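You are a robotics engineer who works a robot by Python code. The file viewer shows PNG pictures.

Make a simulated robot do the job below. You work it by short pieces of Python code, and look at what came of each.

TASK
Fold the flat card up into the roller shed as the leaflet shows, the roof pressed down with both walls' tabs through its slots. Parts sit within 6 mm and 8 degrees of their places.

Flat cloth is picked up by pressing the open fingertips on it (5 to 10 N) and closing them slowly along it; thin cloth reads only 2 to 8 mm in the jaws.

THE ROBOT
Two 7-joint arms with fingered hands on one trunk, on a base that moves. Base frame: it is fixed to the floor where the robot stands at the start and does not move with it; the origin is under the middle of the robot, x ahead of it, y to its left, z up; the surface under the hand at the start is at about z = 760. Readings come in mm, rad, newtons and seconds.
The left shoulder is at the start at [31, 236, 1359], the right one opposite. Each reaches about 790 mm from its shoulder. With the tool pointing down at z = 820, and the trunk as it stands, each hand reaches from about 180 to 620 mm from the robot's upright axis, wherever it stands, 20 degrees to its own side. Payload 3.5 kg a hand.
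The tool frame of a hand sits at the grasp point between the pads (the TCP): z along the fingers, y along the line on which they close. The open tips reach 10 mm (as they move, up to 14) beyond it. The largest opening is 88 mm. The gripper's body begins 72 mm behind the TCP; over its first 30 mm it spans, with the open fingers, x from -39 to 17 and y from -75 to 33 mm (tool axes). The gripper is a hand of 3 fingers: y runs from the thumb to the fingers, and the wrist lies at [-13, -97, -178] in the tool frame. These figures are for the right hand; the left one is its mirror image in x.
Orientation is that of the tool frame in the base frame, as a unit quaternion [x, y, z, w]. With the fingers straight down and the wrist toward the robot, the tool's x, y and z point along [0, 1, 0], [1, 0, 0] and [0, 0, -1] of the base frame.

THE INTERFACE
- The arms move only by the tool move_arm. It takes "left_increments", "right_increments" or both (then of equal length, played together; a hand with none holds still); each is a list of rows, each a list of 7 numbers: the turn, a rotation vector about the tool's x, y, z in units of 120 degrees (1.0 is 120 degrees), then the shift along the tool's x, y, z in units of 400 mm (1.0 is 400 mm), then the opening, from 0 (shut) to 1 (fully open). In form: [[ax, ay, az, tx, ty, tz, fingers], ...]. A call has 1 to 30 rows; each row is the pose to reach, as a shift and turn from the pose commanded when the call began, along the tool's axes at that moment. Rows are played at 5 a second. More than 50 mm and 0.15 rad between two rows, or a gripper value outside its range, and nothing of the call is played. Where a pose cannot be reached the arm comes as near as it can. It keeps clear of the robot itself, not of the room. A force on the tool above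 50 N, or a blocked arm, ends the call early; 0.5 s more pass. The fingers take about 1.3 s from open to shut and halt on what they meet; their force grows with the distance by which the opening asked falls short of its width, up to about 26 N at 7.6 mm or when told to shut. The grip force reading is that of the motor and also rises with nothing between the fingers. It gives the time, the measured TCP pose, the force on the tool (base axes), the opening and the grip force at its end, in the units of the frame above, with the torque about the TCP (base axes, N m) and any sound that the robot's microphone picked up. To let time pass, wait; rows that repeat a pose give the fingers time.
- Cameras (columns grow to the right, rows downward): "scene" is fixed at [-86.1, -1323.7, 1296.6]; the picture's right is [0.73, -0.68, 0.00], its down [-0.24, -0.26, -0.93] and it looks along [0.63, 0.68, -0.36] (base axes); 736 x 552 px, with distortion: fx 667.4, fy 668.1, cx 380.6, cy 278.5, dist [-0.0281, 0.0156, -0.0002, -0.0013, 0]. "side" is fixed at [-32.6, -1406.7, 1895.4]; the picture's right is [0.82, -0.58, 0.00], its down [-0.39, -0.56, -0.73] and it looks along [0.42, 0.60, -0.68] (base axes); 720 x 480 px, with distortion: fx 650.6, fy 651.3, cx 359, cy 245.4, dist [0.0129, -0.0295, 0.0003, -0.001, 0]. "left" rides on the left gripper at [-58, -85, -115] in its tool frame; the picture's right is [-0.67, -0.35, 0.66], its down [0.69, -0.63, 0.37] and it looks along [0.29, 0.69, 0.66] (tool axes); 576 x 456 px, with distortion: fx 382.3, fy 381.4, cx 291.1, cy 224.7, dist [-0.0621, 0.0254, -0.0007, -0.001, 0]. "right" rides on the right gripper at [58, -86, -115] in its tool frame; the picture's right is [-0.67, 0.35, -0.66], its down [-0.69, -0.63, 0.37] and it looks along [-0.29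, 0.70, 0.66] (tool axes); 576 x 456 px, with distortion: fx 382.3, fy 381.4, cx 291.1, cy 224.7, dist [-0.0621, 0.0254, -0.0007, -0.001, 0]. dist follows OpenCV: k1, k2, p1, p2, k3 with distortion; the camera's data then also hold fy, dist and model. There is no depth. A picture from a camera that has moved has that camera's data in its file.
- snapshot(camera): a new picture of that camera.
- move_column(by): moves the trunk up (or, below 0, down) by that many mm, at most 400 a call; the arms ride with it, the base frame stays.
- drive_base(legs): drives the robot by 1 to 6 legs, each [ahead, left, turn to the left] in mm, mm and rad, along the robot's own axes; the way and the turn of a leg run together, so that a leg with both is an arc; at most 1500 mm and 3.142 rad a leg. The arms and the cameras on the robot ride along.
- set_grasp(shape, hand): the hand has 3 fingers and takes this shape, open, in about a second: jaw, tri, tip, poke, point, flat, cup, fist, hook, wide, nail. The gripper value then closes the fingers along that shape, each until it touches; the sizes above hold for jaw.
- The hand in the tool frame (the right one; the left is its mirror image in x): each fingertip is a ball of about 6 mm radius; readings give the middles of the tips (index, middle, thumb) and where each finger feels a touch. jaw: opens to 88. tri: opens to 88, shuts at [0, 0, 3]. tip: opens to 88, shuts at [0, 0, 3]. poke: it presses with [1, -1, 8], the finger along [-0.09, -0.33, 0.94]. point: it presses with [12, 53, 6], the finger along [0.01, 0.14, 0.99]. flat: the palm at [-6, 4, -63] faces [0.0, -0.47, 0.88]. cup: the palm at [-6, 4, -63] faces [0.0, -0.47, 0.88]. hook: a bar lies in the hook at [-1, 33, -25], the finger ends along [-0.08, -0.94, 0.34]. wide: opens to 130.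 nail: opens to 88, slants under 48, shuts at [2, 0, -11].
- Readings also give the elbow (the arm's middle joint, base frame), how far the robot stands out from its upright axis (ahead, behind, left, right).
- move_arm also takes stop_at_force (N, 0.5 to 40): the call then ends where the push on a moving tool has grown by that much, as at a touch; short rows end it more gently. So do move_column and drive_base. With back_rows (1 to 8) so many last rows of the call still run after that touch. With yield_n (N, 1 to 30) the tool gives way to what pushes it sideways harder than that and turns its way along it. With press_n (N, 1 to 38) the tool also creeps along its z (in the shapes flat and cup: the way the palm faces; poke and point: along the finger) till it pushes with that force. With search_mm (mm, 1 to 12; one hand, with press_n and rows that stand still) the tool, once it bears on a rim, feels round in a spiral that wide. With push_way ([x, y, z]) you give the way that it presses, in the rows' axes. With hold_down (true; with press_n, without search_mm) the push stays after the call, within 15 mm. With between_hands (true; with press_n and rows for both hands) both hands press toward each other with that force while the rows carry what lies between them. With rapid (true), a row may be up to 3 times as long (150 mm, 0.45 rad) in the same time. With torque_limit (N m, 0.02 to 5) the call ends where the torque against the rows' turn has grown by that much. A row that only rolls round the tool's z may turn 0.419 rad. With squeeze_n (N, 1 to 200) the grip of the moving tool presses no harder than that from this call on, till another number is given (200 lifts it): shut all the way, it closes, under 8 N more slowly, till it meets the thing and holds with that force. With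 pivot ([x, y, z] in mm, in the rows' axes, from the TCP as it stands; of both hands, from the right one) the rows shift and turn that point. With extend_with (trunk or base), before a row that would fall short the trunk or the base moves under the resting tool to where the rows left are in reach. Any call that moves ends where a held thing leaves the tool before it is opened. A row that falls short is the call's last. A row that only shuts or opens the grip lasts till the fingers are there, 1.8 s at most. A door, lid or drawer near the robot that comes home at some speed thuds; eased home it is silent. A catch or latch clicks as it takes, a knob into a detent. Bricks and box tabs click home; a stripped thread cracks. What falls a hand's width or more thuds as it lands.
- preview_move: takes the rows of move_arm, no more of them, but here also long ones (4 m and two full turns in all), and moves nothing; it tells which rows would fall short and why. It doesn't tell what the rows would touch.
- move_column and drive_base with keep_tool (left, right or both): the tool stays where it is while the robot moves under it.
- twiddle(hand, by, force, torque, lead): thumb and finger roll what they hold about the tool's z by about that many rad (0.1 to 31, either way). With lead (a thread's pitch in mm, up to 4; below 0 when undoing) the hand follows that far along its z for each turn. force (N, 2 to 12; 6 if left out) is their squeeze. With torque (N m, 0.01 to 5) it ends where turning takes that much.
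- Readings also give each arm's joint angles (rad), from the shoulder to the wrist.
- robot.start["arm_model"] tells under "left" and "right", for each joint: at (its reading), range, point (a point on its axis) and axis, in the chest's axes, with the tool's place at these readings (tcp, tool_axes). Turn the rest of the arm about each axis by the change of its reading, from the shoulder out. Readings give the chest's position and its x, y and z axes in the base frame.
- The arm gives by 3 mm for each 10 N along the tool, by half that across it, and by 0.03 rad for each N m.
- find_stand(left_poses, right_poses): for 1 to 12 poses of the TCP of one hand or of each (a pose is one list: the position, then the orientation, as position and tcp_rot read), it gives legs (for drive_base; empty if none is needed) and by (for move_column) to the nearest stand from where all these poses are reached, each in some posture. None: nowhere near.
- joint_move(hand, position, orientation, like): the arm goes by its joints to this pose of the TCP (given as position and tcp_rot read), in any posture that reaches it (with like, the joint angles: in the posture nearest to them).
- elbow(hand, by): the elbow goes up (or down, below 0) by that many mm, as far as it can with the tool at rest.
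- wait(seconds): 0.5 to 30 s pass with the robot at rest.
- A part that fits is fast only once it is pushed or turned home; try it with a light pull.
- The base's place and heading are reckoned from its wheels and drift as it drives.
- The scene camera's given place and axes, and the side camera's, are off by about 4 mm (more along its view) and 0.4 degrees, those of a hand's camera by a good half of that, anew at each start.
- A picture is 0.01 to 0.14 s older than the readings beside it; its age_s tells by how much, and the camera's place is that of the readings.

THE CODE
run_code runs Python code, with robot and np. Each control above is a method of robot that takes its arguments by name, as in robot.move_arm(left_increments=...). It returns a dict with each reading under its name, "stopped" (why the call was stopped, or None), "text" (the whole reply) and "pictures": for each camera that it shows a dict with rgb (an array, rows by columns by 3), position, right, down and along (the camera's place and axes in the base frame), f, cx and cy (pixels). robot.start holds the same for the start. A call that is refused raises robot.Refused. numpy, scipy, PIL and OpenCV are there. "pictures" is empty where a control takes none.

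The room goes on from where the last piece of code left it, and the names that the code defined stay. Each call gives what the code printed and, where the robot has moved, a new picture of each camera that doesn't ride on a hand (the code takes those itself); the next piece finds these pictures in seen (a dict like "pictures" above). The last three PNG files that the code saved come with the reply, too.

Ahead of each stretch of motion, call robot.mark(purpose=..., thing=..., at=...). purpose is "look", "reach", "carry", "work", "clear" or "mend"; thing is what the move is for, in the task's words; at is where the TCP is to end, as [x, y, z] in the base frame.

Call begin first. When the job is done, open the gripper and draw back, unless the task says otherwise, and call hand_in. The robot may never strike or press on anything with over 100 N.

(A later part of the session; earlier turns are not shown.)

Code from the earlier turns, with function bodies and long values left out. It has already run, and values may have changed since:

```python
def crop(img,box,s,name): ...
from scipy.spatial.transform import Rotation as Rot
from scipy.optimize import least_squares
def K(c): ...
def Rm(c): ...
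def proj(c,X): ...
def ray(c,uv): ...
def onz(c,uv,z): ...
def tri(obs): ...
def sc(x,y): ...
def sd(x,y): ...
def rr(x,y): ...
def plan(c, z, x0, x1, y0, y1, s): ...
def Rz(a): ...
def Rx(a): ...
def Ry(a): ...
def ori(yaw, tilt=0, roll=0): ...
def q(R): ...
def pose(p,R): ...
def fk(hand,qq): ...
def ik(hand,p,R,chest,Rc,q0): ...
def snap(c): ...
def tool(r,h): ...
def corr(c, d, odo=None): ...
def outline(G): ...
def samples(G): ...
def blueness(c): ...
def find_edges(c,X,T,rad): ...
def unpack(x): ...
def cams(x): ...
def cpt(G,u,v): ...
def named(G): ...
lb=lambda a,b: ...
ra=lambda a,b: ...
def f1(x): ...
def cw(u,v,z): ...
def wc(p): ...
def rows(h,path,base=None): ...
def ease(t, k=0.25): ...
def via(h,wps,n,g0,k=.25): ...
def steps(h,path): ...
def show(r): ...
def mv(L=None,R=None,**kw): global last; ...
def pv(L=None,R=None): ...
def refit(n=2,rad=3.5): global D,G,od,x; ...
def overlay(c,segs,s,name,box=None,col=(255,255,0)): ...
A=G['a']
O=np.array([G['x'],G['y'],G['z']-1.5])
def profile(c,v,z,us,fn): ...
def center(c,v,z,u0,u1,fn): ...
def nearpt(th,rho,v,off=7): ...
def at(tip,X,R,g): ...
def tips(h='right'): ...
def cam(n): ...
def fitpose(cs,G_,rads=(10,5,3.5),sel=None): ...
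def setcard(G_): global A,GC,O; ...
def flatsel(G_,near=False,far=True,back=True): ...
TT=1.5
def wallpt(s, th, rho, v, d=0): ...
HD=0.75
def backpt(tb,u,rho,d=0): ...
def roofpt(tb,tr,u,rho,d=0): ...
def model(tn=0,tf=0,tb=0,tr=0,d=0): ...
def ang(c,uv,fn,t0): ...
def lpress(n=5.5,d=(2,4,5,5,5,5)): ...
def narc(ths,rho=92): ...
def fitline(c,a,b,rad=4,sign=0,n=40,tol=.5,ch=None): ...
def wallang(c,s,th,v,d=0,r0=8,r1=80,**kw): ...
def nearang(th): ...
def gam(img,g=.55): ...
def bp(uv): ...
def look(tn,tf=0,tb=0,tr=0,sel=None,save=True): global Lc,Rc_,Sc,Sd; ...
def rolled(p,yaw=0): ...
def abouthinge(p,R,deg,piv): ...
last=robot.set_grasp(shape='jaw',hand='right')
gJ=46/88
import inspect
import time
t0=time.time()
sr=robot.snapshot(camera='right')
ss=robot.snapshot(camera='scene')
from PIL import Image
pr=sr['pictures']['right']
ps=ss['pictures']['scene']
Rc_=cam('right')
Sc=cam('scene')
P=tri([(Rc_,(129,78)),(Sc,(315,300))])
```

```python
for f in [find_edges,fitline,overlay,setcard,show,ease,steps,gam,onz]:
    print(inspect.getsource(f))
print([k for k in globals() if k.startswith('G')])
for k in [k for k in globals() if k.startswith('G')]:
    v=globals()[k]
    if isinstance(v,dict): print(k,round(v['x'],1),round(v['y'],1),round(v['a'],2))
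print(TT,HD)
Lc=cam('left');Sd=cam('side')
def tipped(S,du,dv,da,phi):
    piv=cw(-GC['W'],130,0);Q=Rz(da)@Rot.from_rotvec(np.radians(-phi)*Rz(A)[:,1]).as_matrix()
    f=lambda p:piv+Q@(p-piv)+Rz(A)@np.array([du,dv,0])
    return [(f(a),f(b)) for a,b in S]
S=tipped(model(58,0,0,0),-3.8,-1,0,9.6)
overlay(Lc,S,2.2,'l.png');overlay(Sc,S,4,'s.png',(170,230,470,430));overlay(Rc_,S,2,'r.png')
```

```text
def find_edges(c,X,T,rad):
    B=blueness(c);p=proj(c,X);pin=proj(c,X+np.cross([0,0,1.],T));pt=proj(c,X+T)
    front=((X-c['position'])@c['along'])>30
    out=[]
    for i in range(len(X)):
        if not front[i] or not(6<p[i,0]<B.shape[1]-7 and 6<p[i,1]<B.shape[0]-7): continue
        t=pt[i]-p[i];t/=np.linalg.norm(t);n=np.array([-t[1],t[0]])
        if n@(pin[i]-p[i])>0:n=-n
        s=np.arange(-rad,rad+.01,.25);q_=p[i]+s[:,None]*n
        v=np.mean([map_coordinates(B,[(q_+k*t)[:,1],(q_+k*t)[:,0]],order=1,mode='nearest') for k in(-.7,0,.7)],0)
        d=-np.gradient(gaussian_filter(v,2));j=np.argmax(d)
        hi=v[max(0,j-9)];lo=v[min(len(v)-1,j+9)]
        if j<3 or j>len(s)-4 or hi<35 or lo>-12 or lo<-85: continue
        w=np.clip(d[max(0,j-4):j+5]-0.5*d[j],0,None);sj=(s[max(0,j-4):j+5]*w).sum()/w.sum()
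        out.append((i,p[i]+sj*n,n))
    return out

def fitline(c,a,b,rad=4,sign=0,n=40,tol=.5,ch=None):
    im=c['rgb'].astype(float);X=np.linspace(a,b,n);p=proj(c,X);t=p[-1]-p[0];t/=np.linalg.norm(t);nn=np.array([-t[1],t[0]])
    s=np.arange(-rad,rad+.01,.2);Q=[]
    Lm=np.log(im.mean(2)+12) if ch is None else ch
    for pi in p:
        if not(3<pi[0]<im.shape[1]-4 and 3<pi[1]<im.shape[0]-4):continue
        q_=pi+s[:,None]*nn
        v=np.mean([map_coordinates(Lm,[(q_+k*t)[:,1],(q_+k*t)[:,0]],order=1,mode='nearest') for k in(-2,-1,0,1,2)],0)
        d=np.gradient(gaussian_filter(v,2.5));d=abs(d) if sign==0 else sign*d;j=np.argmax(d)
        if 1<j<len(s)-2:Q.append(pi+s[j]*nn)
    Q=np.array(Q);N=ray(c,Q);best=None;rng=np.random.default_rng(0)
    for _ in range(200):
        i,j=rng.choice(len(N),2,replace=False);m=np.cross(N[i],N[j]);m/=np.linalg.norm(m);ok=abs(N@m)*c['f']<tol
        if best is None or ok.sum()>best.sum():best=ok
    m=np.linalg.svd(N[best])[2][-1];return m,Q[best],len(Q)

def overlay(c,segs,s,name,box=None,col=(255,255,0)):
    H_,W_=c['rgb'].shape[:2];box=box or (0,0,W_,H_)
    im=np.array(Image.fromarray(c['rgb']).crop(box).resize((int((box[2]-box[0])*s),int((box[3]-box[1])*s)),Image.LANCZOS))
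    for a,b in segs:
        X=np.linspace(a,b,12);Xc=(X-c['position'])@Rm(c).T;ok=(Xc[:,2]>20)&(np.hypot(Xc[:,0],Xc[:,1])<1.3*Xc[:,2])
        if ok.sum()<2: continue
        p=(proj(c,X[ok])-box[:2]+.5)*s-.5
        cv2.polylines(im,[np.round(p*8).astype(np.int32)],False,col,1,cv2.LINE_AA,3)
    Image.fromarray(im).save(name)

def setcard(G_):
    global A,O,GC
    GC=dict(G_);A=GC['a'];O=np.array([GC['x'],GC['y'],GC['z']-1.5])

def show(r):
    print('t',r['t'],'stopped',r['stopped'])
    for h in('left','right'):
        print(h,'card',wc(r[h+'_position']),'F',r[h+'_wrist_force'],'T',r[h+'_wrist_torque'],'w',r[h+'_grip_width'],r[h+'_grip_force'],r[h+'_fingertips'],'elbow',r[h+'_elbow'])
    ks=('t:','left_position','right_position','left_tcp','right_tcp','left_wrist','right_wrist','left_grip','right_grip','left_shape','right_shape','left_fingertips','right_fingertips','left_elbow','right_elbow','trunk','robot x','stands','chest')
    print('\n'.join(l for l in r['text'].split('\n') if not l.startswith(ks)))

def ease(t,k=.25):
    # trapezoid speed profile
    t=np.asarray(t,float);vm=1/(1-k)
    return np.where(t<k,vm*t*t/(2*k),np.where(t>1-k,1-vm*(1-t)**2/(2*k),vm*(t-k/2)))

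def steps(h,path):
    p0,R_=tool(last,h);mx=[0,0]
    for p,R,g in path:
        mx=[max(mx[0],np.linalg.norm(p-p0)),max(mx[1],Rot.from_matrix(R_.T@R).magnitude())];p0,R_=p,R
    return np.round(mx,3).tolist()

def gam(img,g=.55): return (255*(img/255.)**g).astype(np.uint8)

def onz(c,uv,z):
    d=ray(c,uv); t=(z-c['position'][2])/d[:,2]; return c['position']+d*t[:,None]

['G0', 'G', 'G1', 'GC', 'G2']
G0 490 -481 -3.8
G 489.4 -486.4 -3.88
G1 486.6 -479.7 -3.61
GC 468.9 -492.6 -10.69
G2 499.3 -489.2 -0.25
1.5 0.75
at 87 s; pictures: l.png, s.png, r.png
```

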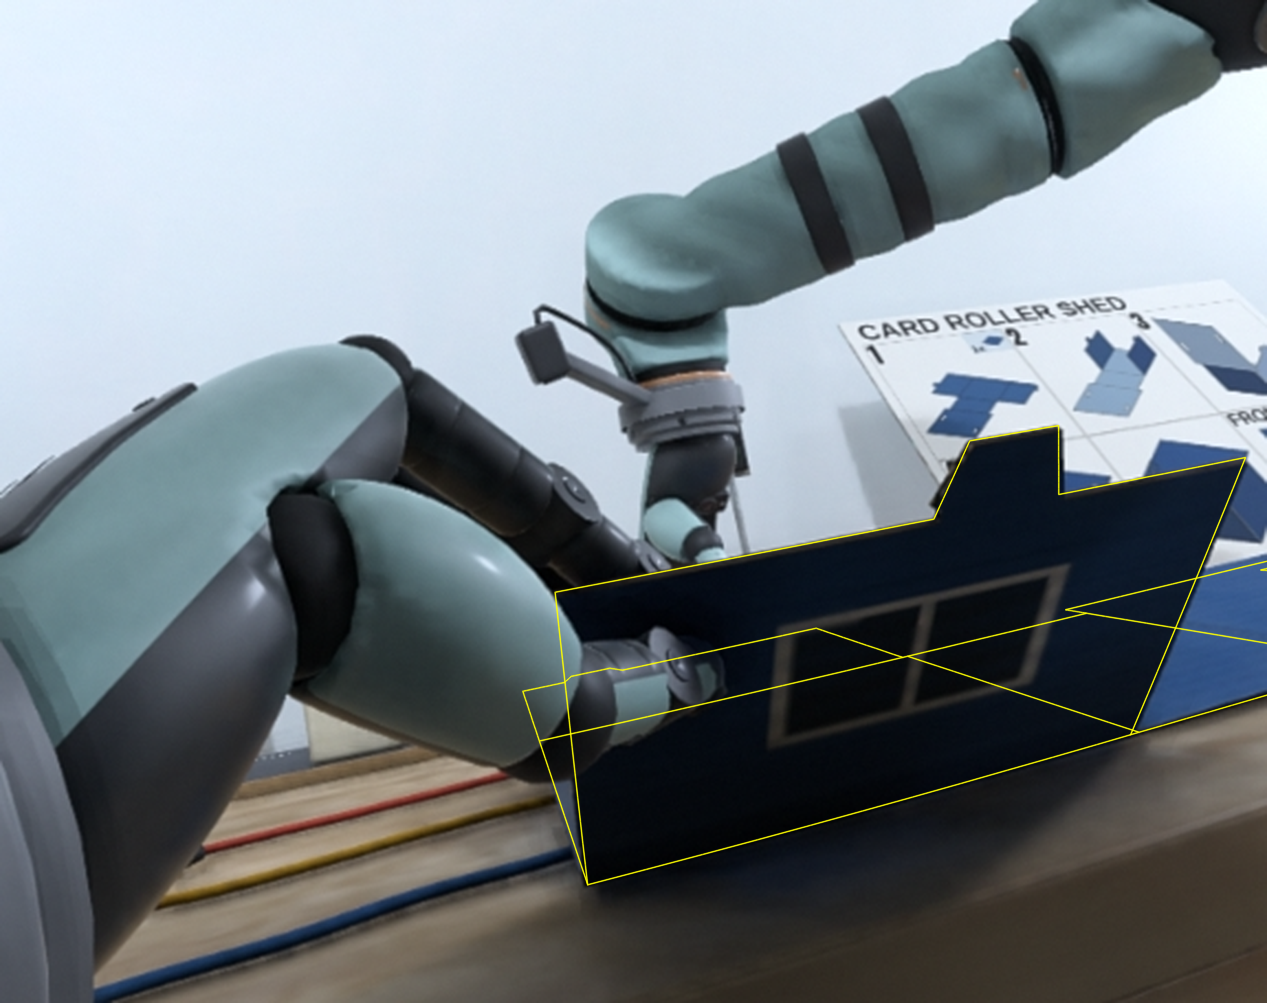

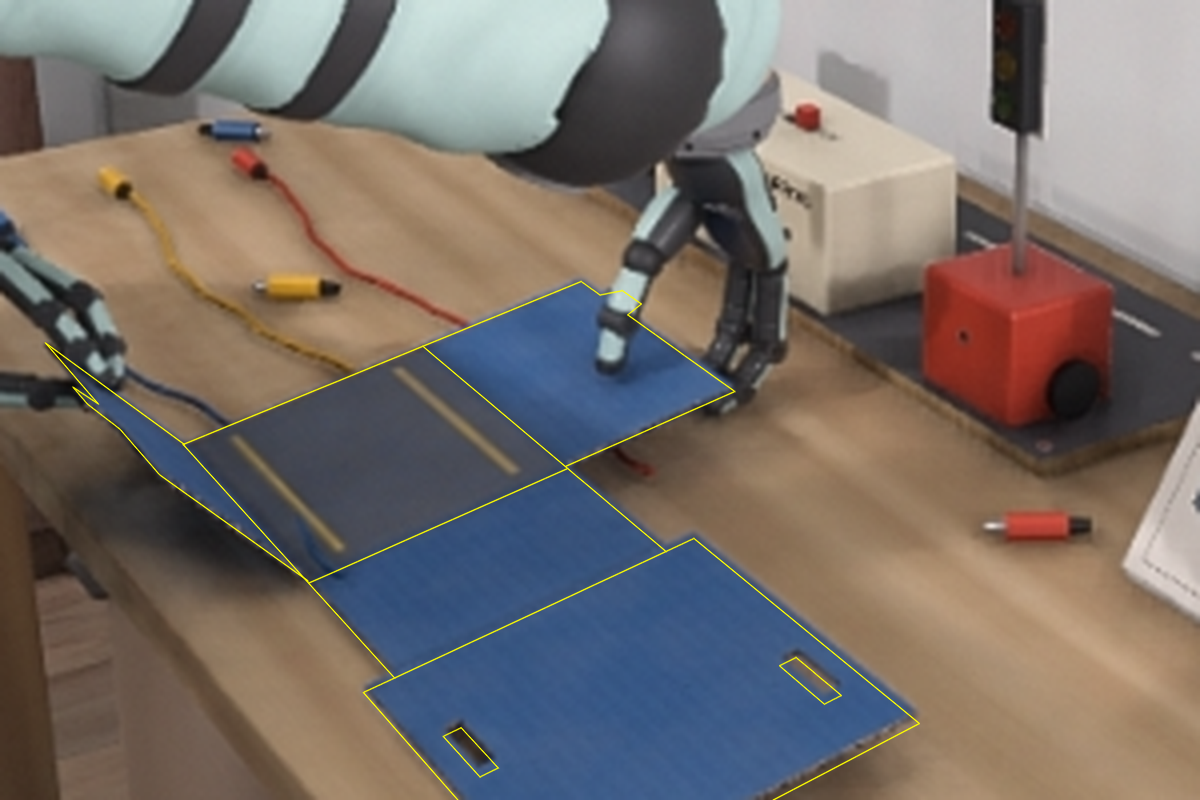

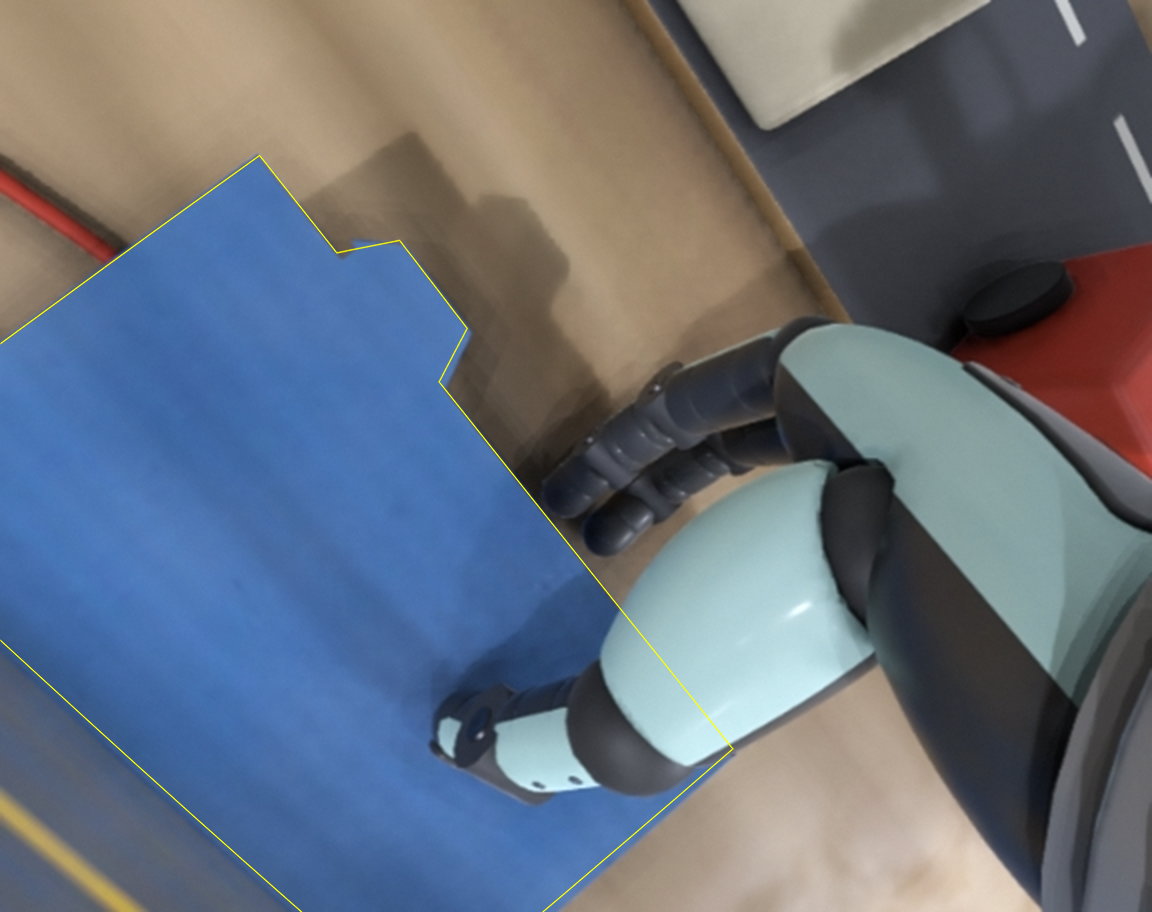

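```python
JI=np.array([5.3,29.5,3.4])
Rr=ori(A+7,-33)
pathR=via('right',[at(JI,cw(130,75,10),Rr,gJ)],4,gJ)
p,R=tool(last,'left');piv=cw(-64,0,0.9)
def Lrot(d,sink=0):
    q,Q=abouthinge(p,R,-d,piv)
    return (q+[0,0,-sink],Q,0)
ds=42*ease(np.arange(1,9)/8,.25)
pathL=[(p,R,0)]*2+[Lrot(d,0.5*d/42) for d in ds]
pathR=pathR+[pathR[-1]]*(len(pathL)-len(pathR))
pv(pathL,pathR)
full=[Lrot(d) for d in np.linspace(5,87,14)]
pv(full,[pathR[-1]]*14)
```

```text
[8.178, 0.122]
[8.395, 0.002]
every row is in reach
left fingertips at the last pose, as now bent (base frame): [[435.0, -360.0, 828.0], [438.0, -351.0, 819.0], [427.0, -355.0, 826.0]]
right fingertips at the last pose, as now bent (base frame): [[610.0, -444.0, 770.0], [609.0, -458.0, 770.0], [561.0, -446.0, 803.0]]
[7.38, 0.11]
[25.185, 0.006]
every row is in reach
left fingertips at the last pose, as now bent (base frame): [[481.0, -368.0, 805.0], [477.0, -358.0, 798.0], [474.0, -364.0, 810.0]]
right fingertips at the last pose, as now bent (base frame): [[610.0, -444.0, 770.0], [609.0, -458.0, 770.0], [561.0, -446.0, 803.0]]
at 87 s; pictures: scene, side
```

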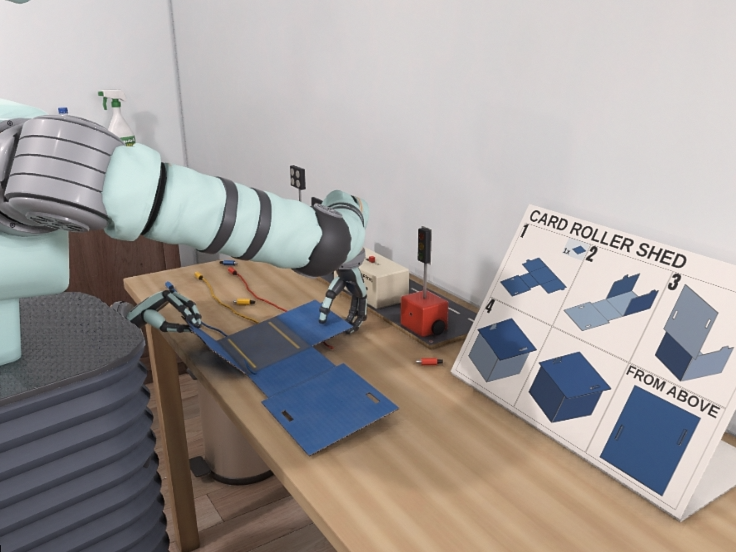

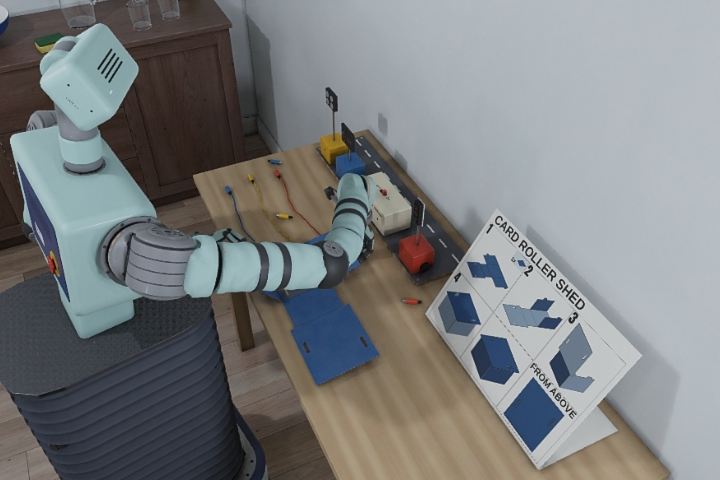

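```python
robot.mark(purpose='work',thing='side walls of the card',at=[float(x) for x in pathL[-1][0]])
mv(pathL,pathR)
print(tips('right'),tips('left'))
Lc,Rc_,Sc,Sd=cam('left'),cam('right'),cam('scene'),cam('side')
S=tipped(model(90,14,0,0),-3.8,-1,0,0)
overlay(Lc,S,2,'l.png');overlay(Sc,S,4,'s.png',(170,230,470,430));overlay(Rc_,S,2,'r.png')
```

```text
t 89.4 stopped None
left card [-61.5 129.3  67.7] F [-0.4, 0.3, 1.1] T [0.0, 0.0, 0.03] w 0.0 14.2 [[-5.1, 1.8, 2.5], [8.4, 1.7, 3.7], [-0.4, -7.2, 0.9]] elbow [154.3, 18.9, 890.2]
right card [108.8  66.3  26.2] F [1.3, -0.3, 0.3] T [0.01, -0.01, 0.0] w 45.7 0.0 [[4.6, 28.8, 3.6], [-8.6, 29.1, 3.5], [0.4, -29.9, 2.0]] elbow [408.7, -673.3, 1033.8]
left_touch: [[-5.2, -0.7, 2.0], [9.1, -2.8, 2.5], [0.3, -2.8, 2.2]]
left_joint angles: [0.173, 0.639, -0.702, 2.232, 0.468, -0.806, 1.407]
right_touch: [[7.2, 29.4, -22.4], -, -]
right_joint angles: [1.211, 0.471, -1.112, 1.211, 1.627, -1.71, 1.525]
left joints allow a turn about the tool's z of: [5.061, -1.222]
right joints allow a turn about the tool's z of: [1.047, -1.396]
[array([130.2,  73.6,   7.5]), array([132.1,  60.5,   7.4]), array([82.8, 63.6, 40.9])] [array([-59.5, 124.2,  70. ]), array([-58.8, 132.7,  59.5]), array([-68.4, 127.7,  66.3])]
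at 89 s; pictures: scene, side, l.png, s.png, r.png
```

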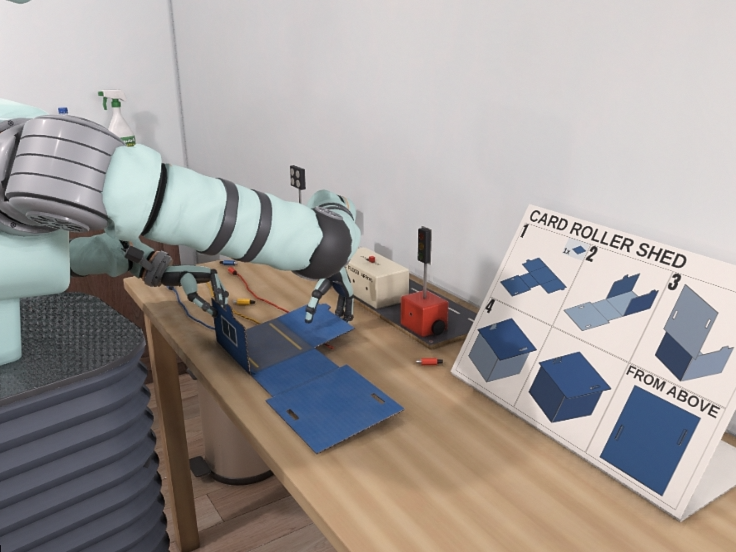

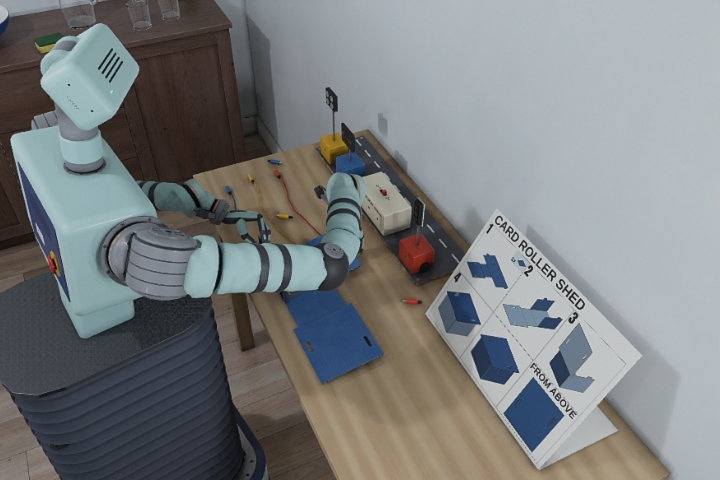

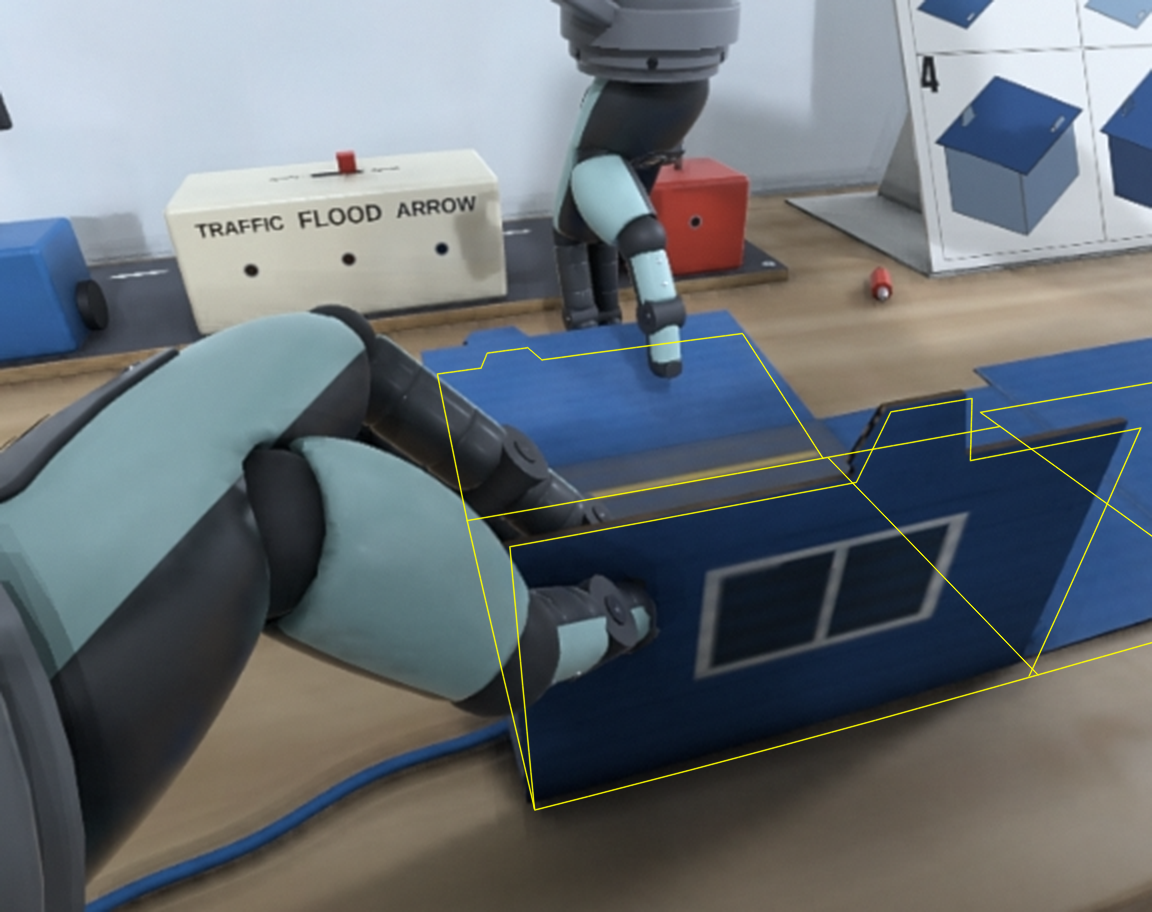

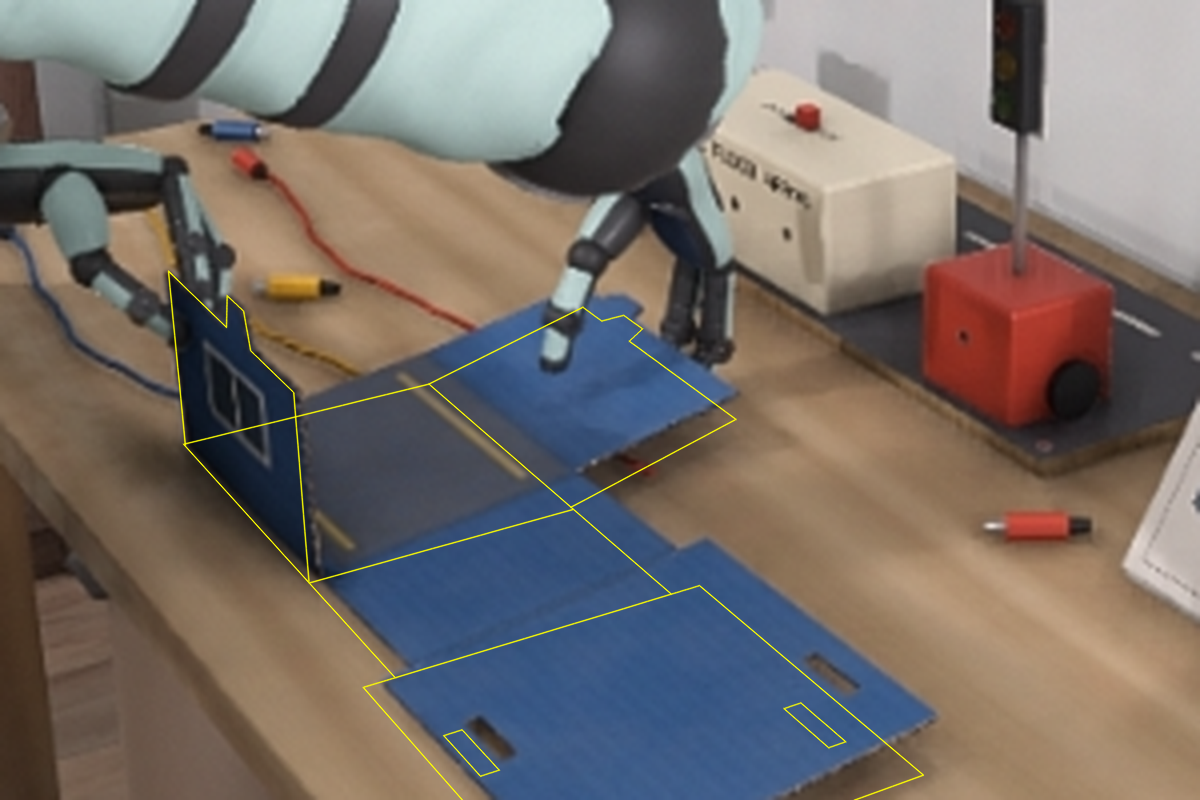

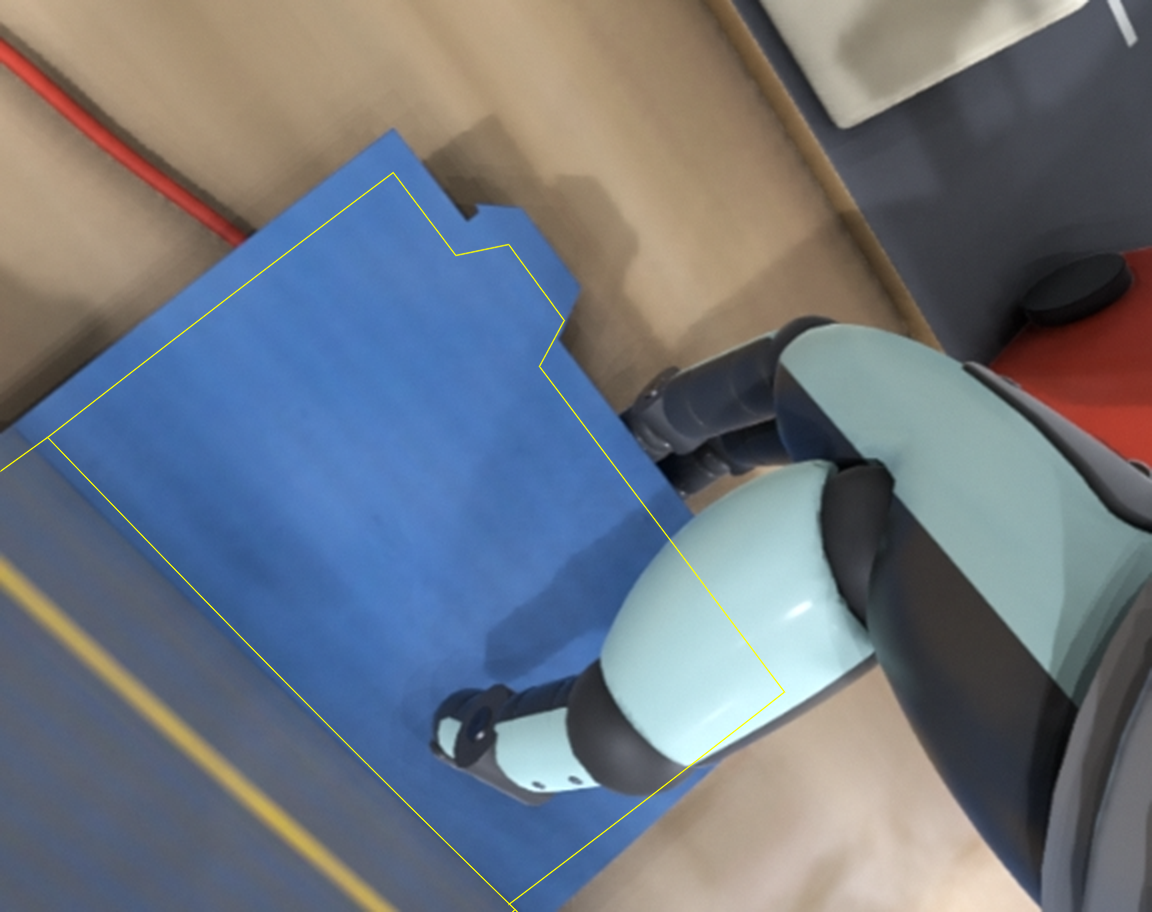

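```python
def corner(n,s,d=.75):
    g=GC;H=g['H']
    if n[0] in 'nf' and n[1:] in('FT','BT','FB','BB','tF','tB','bF','bB'):
        sg=-1 if n[0]=='n' else 1;th=s['tn'] if sg<0 else s['tf'];tc=g['nt'] if sg<0 else g['ft'];hh=g['nh'] if sg<0 else g['fh']
        r_,v={'FT':(H,g['L']),'BT':(H,g['g']),'FB':(0,g['L']),'BB':(0,g['g']),'tF':(H+hh,tc+9.5),'tB':(H+hh,tc-9.5),'bF':(H,tc+14),'bB':(H,tc-14)}[n[1:]]
        return wallpt(sg,th,r_,v,d)
    sg=-1 if n[1]=='n' else 1
    if n[0]=='b': return backpt(s['tb'],sg*g['W'],g['Hb'] if n[2]=='T' else 0,d)
    if n[0]=='r': return roofpt(s['tb'],s['tr'],sg*g['RW'],g['RL'] if n[2]=='E' else 0,d)
def xf(s):
    piv=cw(-GC['W'],130,0);Q=Rz(s['da'])@Rz(A)@Rot.from_euler('yx',[-s['roll'],s['pitch']],degrees=True).as_matrix()@Rz(-A)
    return lambda p:piv+Q@(p-piv)+Rz(A)@np.array([s['du'],s['dv'],s['dz']])
def fitc(obs,s0,free,sig=None):
    s0={**dict(du=0,dv=0,dz=0,da=0,roll=0,pitch=0,tn=0,tf=0,tb=0,tr=0),**s0};free=free.split()
    def f(y):
        s={**s0,**dict(zip(free,y))};T=xf(s)
        r=[proj(o[0],T(corner(o[1],s,*o[3:])))[0]-o[2] for o in obs]
        return np.r_[np.concatenate(r),[(s[k]-s0[k])/(sig or {}).get(k,20) for k in free]]
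    o=least_squares(f,[s0[k] for k in free],loss='soft_l1');s={**s0,**dict(zip(free,o.x))}
    print({k:round(float(s[k]),2) for k in free});print([(ob[1],np.round(o.fun[2*i:2*i+2],1).tolist()) for i,ob in enumerate(obs)]);return s
def smodel(s):
    T=xf(s);return [(T(a),T(b)) for a,b in model(s['tn'],s['tf'],s['tb'],s['tr'])]
def px(x,y,s,x0=0,y0=0): return np.array([x0+(x+.5)/s-.5,y0+(y+.5)/s-.5])
obs=[(Lc,'nBT',px(1124,422,2)),(Lc,'nFB',px(528,800,2),1.5),(Lc,'ntB',px(966.5,394.5,2)),(Lc,'fFT',px(422,352,2),0),(Lc,'fBT',px(727,311,2),0),(Lc,'fBB',px(820,417,2),0),(Lc,'rfC',px(975,368,2),0),
(Rc_,'fFT',px(393,128,2),0),(Rc_,'fFB',px(14,426,2),0),
(Sc,'fBT',px(738,395,4,170,230)),(Sc,'rfE',px(937,716,4,170,230)),(Sc,'rfC',px(707,539,4,170,230)),(Sc,'rnC',px(386,680,4,170,230)),(Sc,'fBB',px(578,472,4,170,230)),(Sc,'nBT',px(303,393,4,170,230))]
st=fitc(obs,dict(tn=99,roll=8),'du dv dz da roll pitch tn tf tb tr',dict(tr=3,dz=1))
T=xf(st)
for n in 'nFB nBB fFB fBB fFT fBT nFT'.split(): print(n,wc(T(corner(n,st))))
overlay(Lc,smodel(st),2,'l.png');overlay(Sc,smodel(st),4,'s.png',(170,230,470,470))
```

```text
{'du': -0.81, 'dv': -1.12, 'dz': -0.09, 'da': 1.37, 'roll': 8.0, 'pitch': 0.3, 'tn': 97.16, 'tf': 1.27, 'tb': 1.53, 'tr': -0.94}
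[('nBT', [1.4, -0.2]), ('nFB', [2.9, 2.5]), ('ntB', [-0.5, -0.2]), ('fFT', [0.6, 0.1]), ('fBT', [1.3, 0.4]), ('fBB', [-1.6, 1.6]), ('rfC', [0.6, 0.2]), ('fFT', [1.2, -0.7]), ('fFB', [-0.5, -1.5]), ('fBT', [1.1, -0.1]), ('rfE', [1.3, -0.2]), ('rfC', [0.3, -0.5]), ('rnC', [-0.8, 1.2]), ('fBB', [-0.4, -0.5]), ('nBT', [0.1, -0.3])]
nFB [-61.4 148.5   0.8]
nBB [-57.9   1.2  -0. ]
fFB [ 57.5 151.3  17.5]
fBB [61.   3.9 16.7]
fFT [141.4 153.2  31.2]
fBT [144.9   5.9  30.4]
nFT [-62.7 148.   85.8]
at 89 s; pictures: l.png, s.png
```

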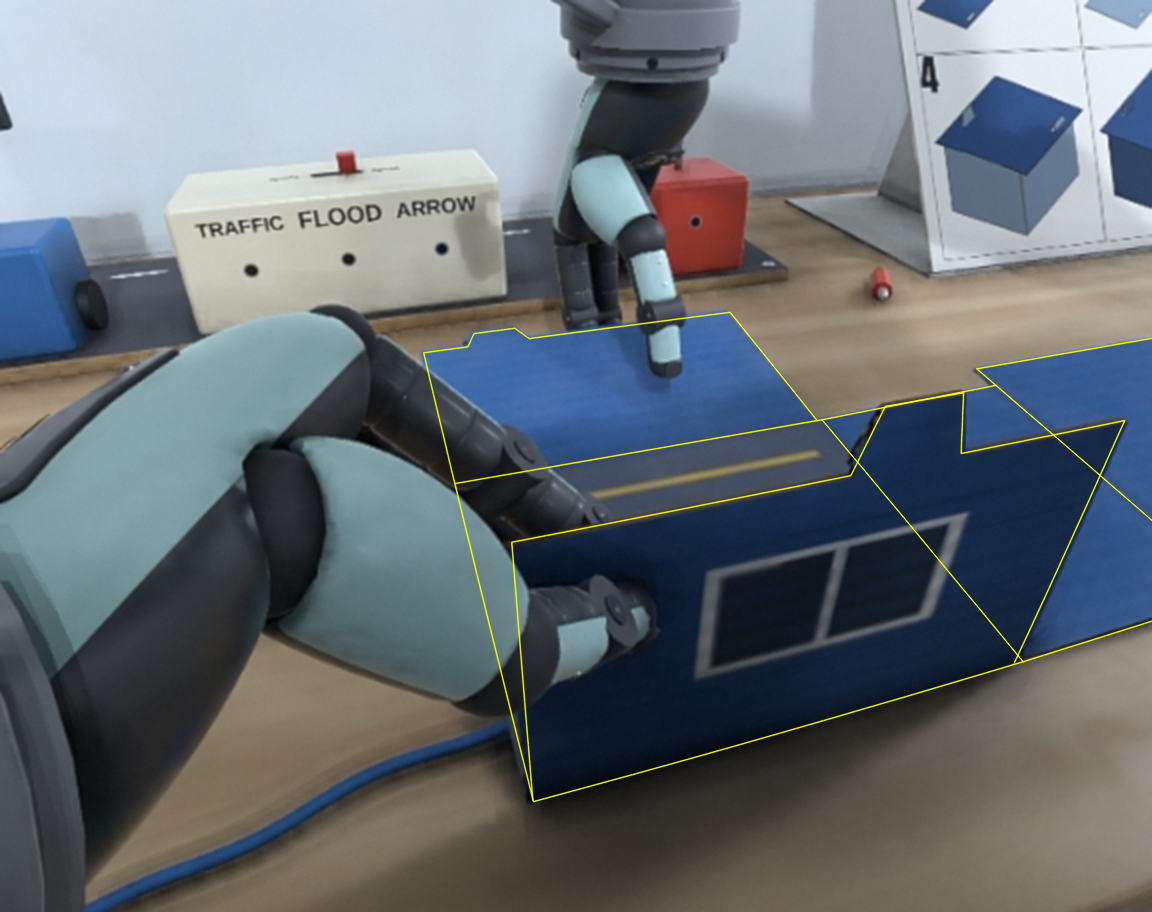

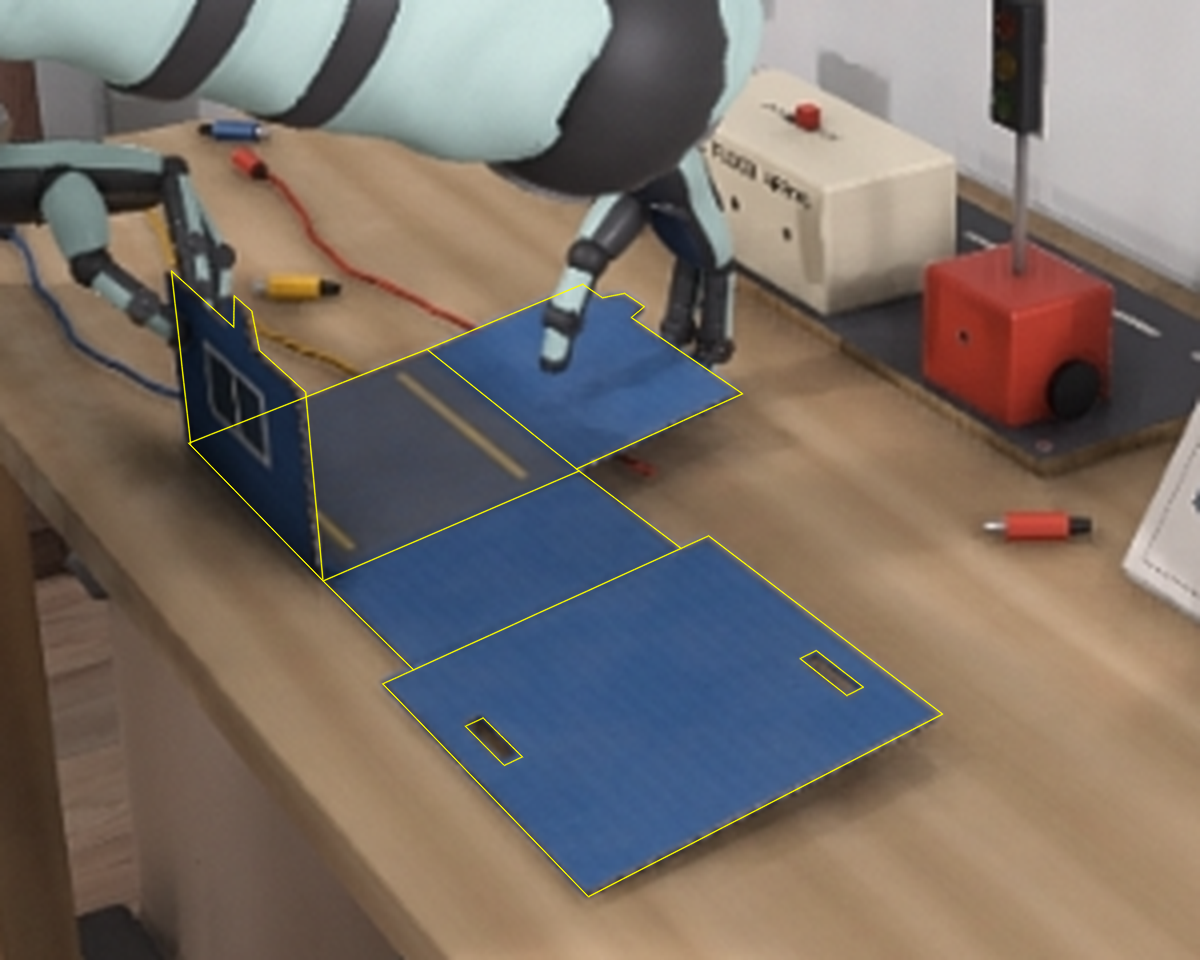

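```python
G3=dict(GC);o3=xf({**st,'roll':0,'pitch':0,'dz':0})(cw(0,0,0));G3.update(x=o3[0],y=o3[1],a=A+st['da']);setcard(G3)
print(GC['x'],GC['y'],A,tips('left'),tips('right'))
p,R=tool(last,'left');piv=cw(-60.2,0,0.8)
def Lrot(d,sink=0,g=0):
    q,Q=abouthinge(p,R,-d,piv);e=(q-piv);e-=Rz(A)[:,1]*(e@Rz(A)[:,1]);e/=np.linalg.norm(e)
    return (q-sink*e,Q,g)
ds=42*ease(np.arange(1,9)/8,.25)
pathL=[Lrot(d,min(1,0.4+d/8)) for d in ds];pathL+=[pathL[-1]]*3
print(steps('left',pathL))
robot.mark(purpose='work',thing='near side wall',at=[float(x) for x in pathL[-1][0]])
mv(pathL)
print(tips('right'),tips('left'))
Lc,Rc_,Sc,Sd=cam('left'),cam('right'),cam('scene'),cam('side')
S=model(131,20,0,0)
overlay(Lc,S,2,'l.png');overlay(Sc,S,4,'s.png',(170,230,470,470));overlay(Rc_,S,2,'r.png')
```

```text
471.2171150368467 -492.6724753979559 -9.320005601026878 [array([-58.8, 125.3,  70. ]), array([-57.9, 133.8,  59.5]), array([-67.6, 129. ,  66.3])] [array([129.7,  70.2,   7.5]), array([131.2,  57. ,   7.4]), array([82. , 61.3, 40.9])]
[8.05, 0.122]
t 91.8 stopped None
left card [-15.  129.4  50.9] F [0.1, 0.8, 1.2] T [0.01, -0.02, 0.0] w 0.0 14.5 [[-5.1, 1.8, 2.5], [8.4, 1.7, 3.7], [0.4, -7.6, 2.1]] elbow [298.0, 0.0, 941.5]
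right card [108.3  63.3  26.2] F [0.6, -1.2, 0.0] T [0.01, 0.02, -0.04] w 45.0 0.0 [[4.9, 28.5, 2.9], [-8.6, 29.1, 3.5], [0.4, -29.9, 2.0]] elbow [404.0, -672.7, 1034.5]
left_mean force: [-0.86, 0.61, 0.17]
left_touch: [[-4.7, -0.7, 3.2], [8.4, -1.7, 2.3], [0.0, -3.5, 1.6]]
left_joint angles: [0.667, 0.646, -0.773, 1.876, 1.405, -1.349, 1.721]
right_mean force: [1.23, -0.72, -0.53]
right_touch: [[6.6, 30.7, -19.2], -, -]
right_joint angles: [1.211, 0.473, -1.112, 1.215, 1.627, -1.712, 1.529]
left joints allow a turn about the tool's z of: [2.443, -1.745]
[array([130. ,  70.4,   8.3]), array([131.4,  57. ,   7.4]), array([82.2, 61.2, 40.9])] [array([-12.1, 124.1,  51.3]), array([-18.4, 132.7,  42.9]), array([-22.2, 127.6,  53.5])]
at 92 s; pictures: scene, side, l.png, s.png, r.png
```

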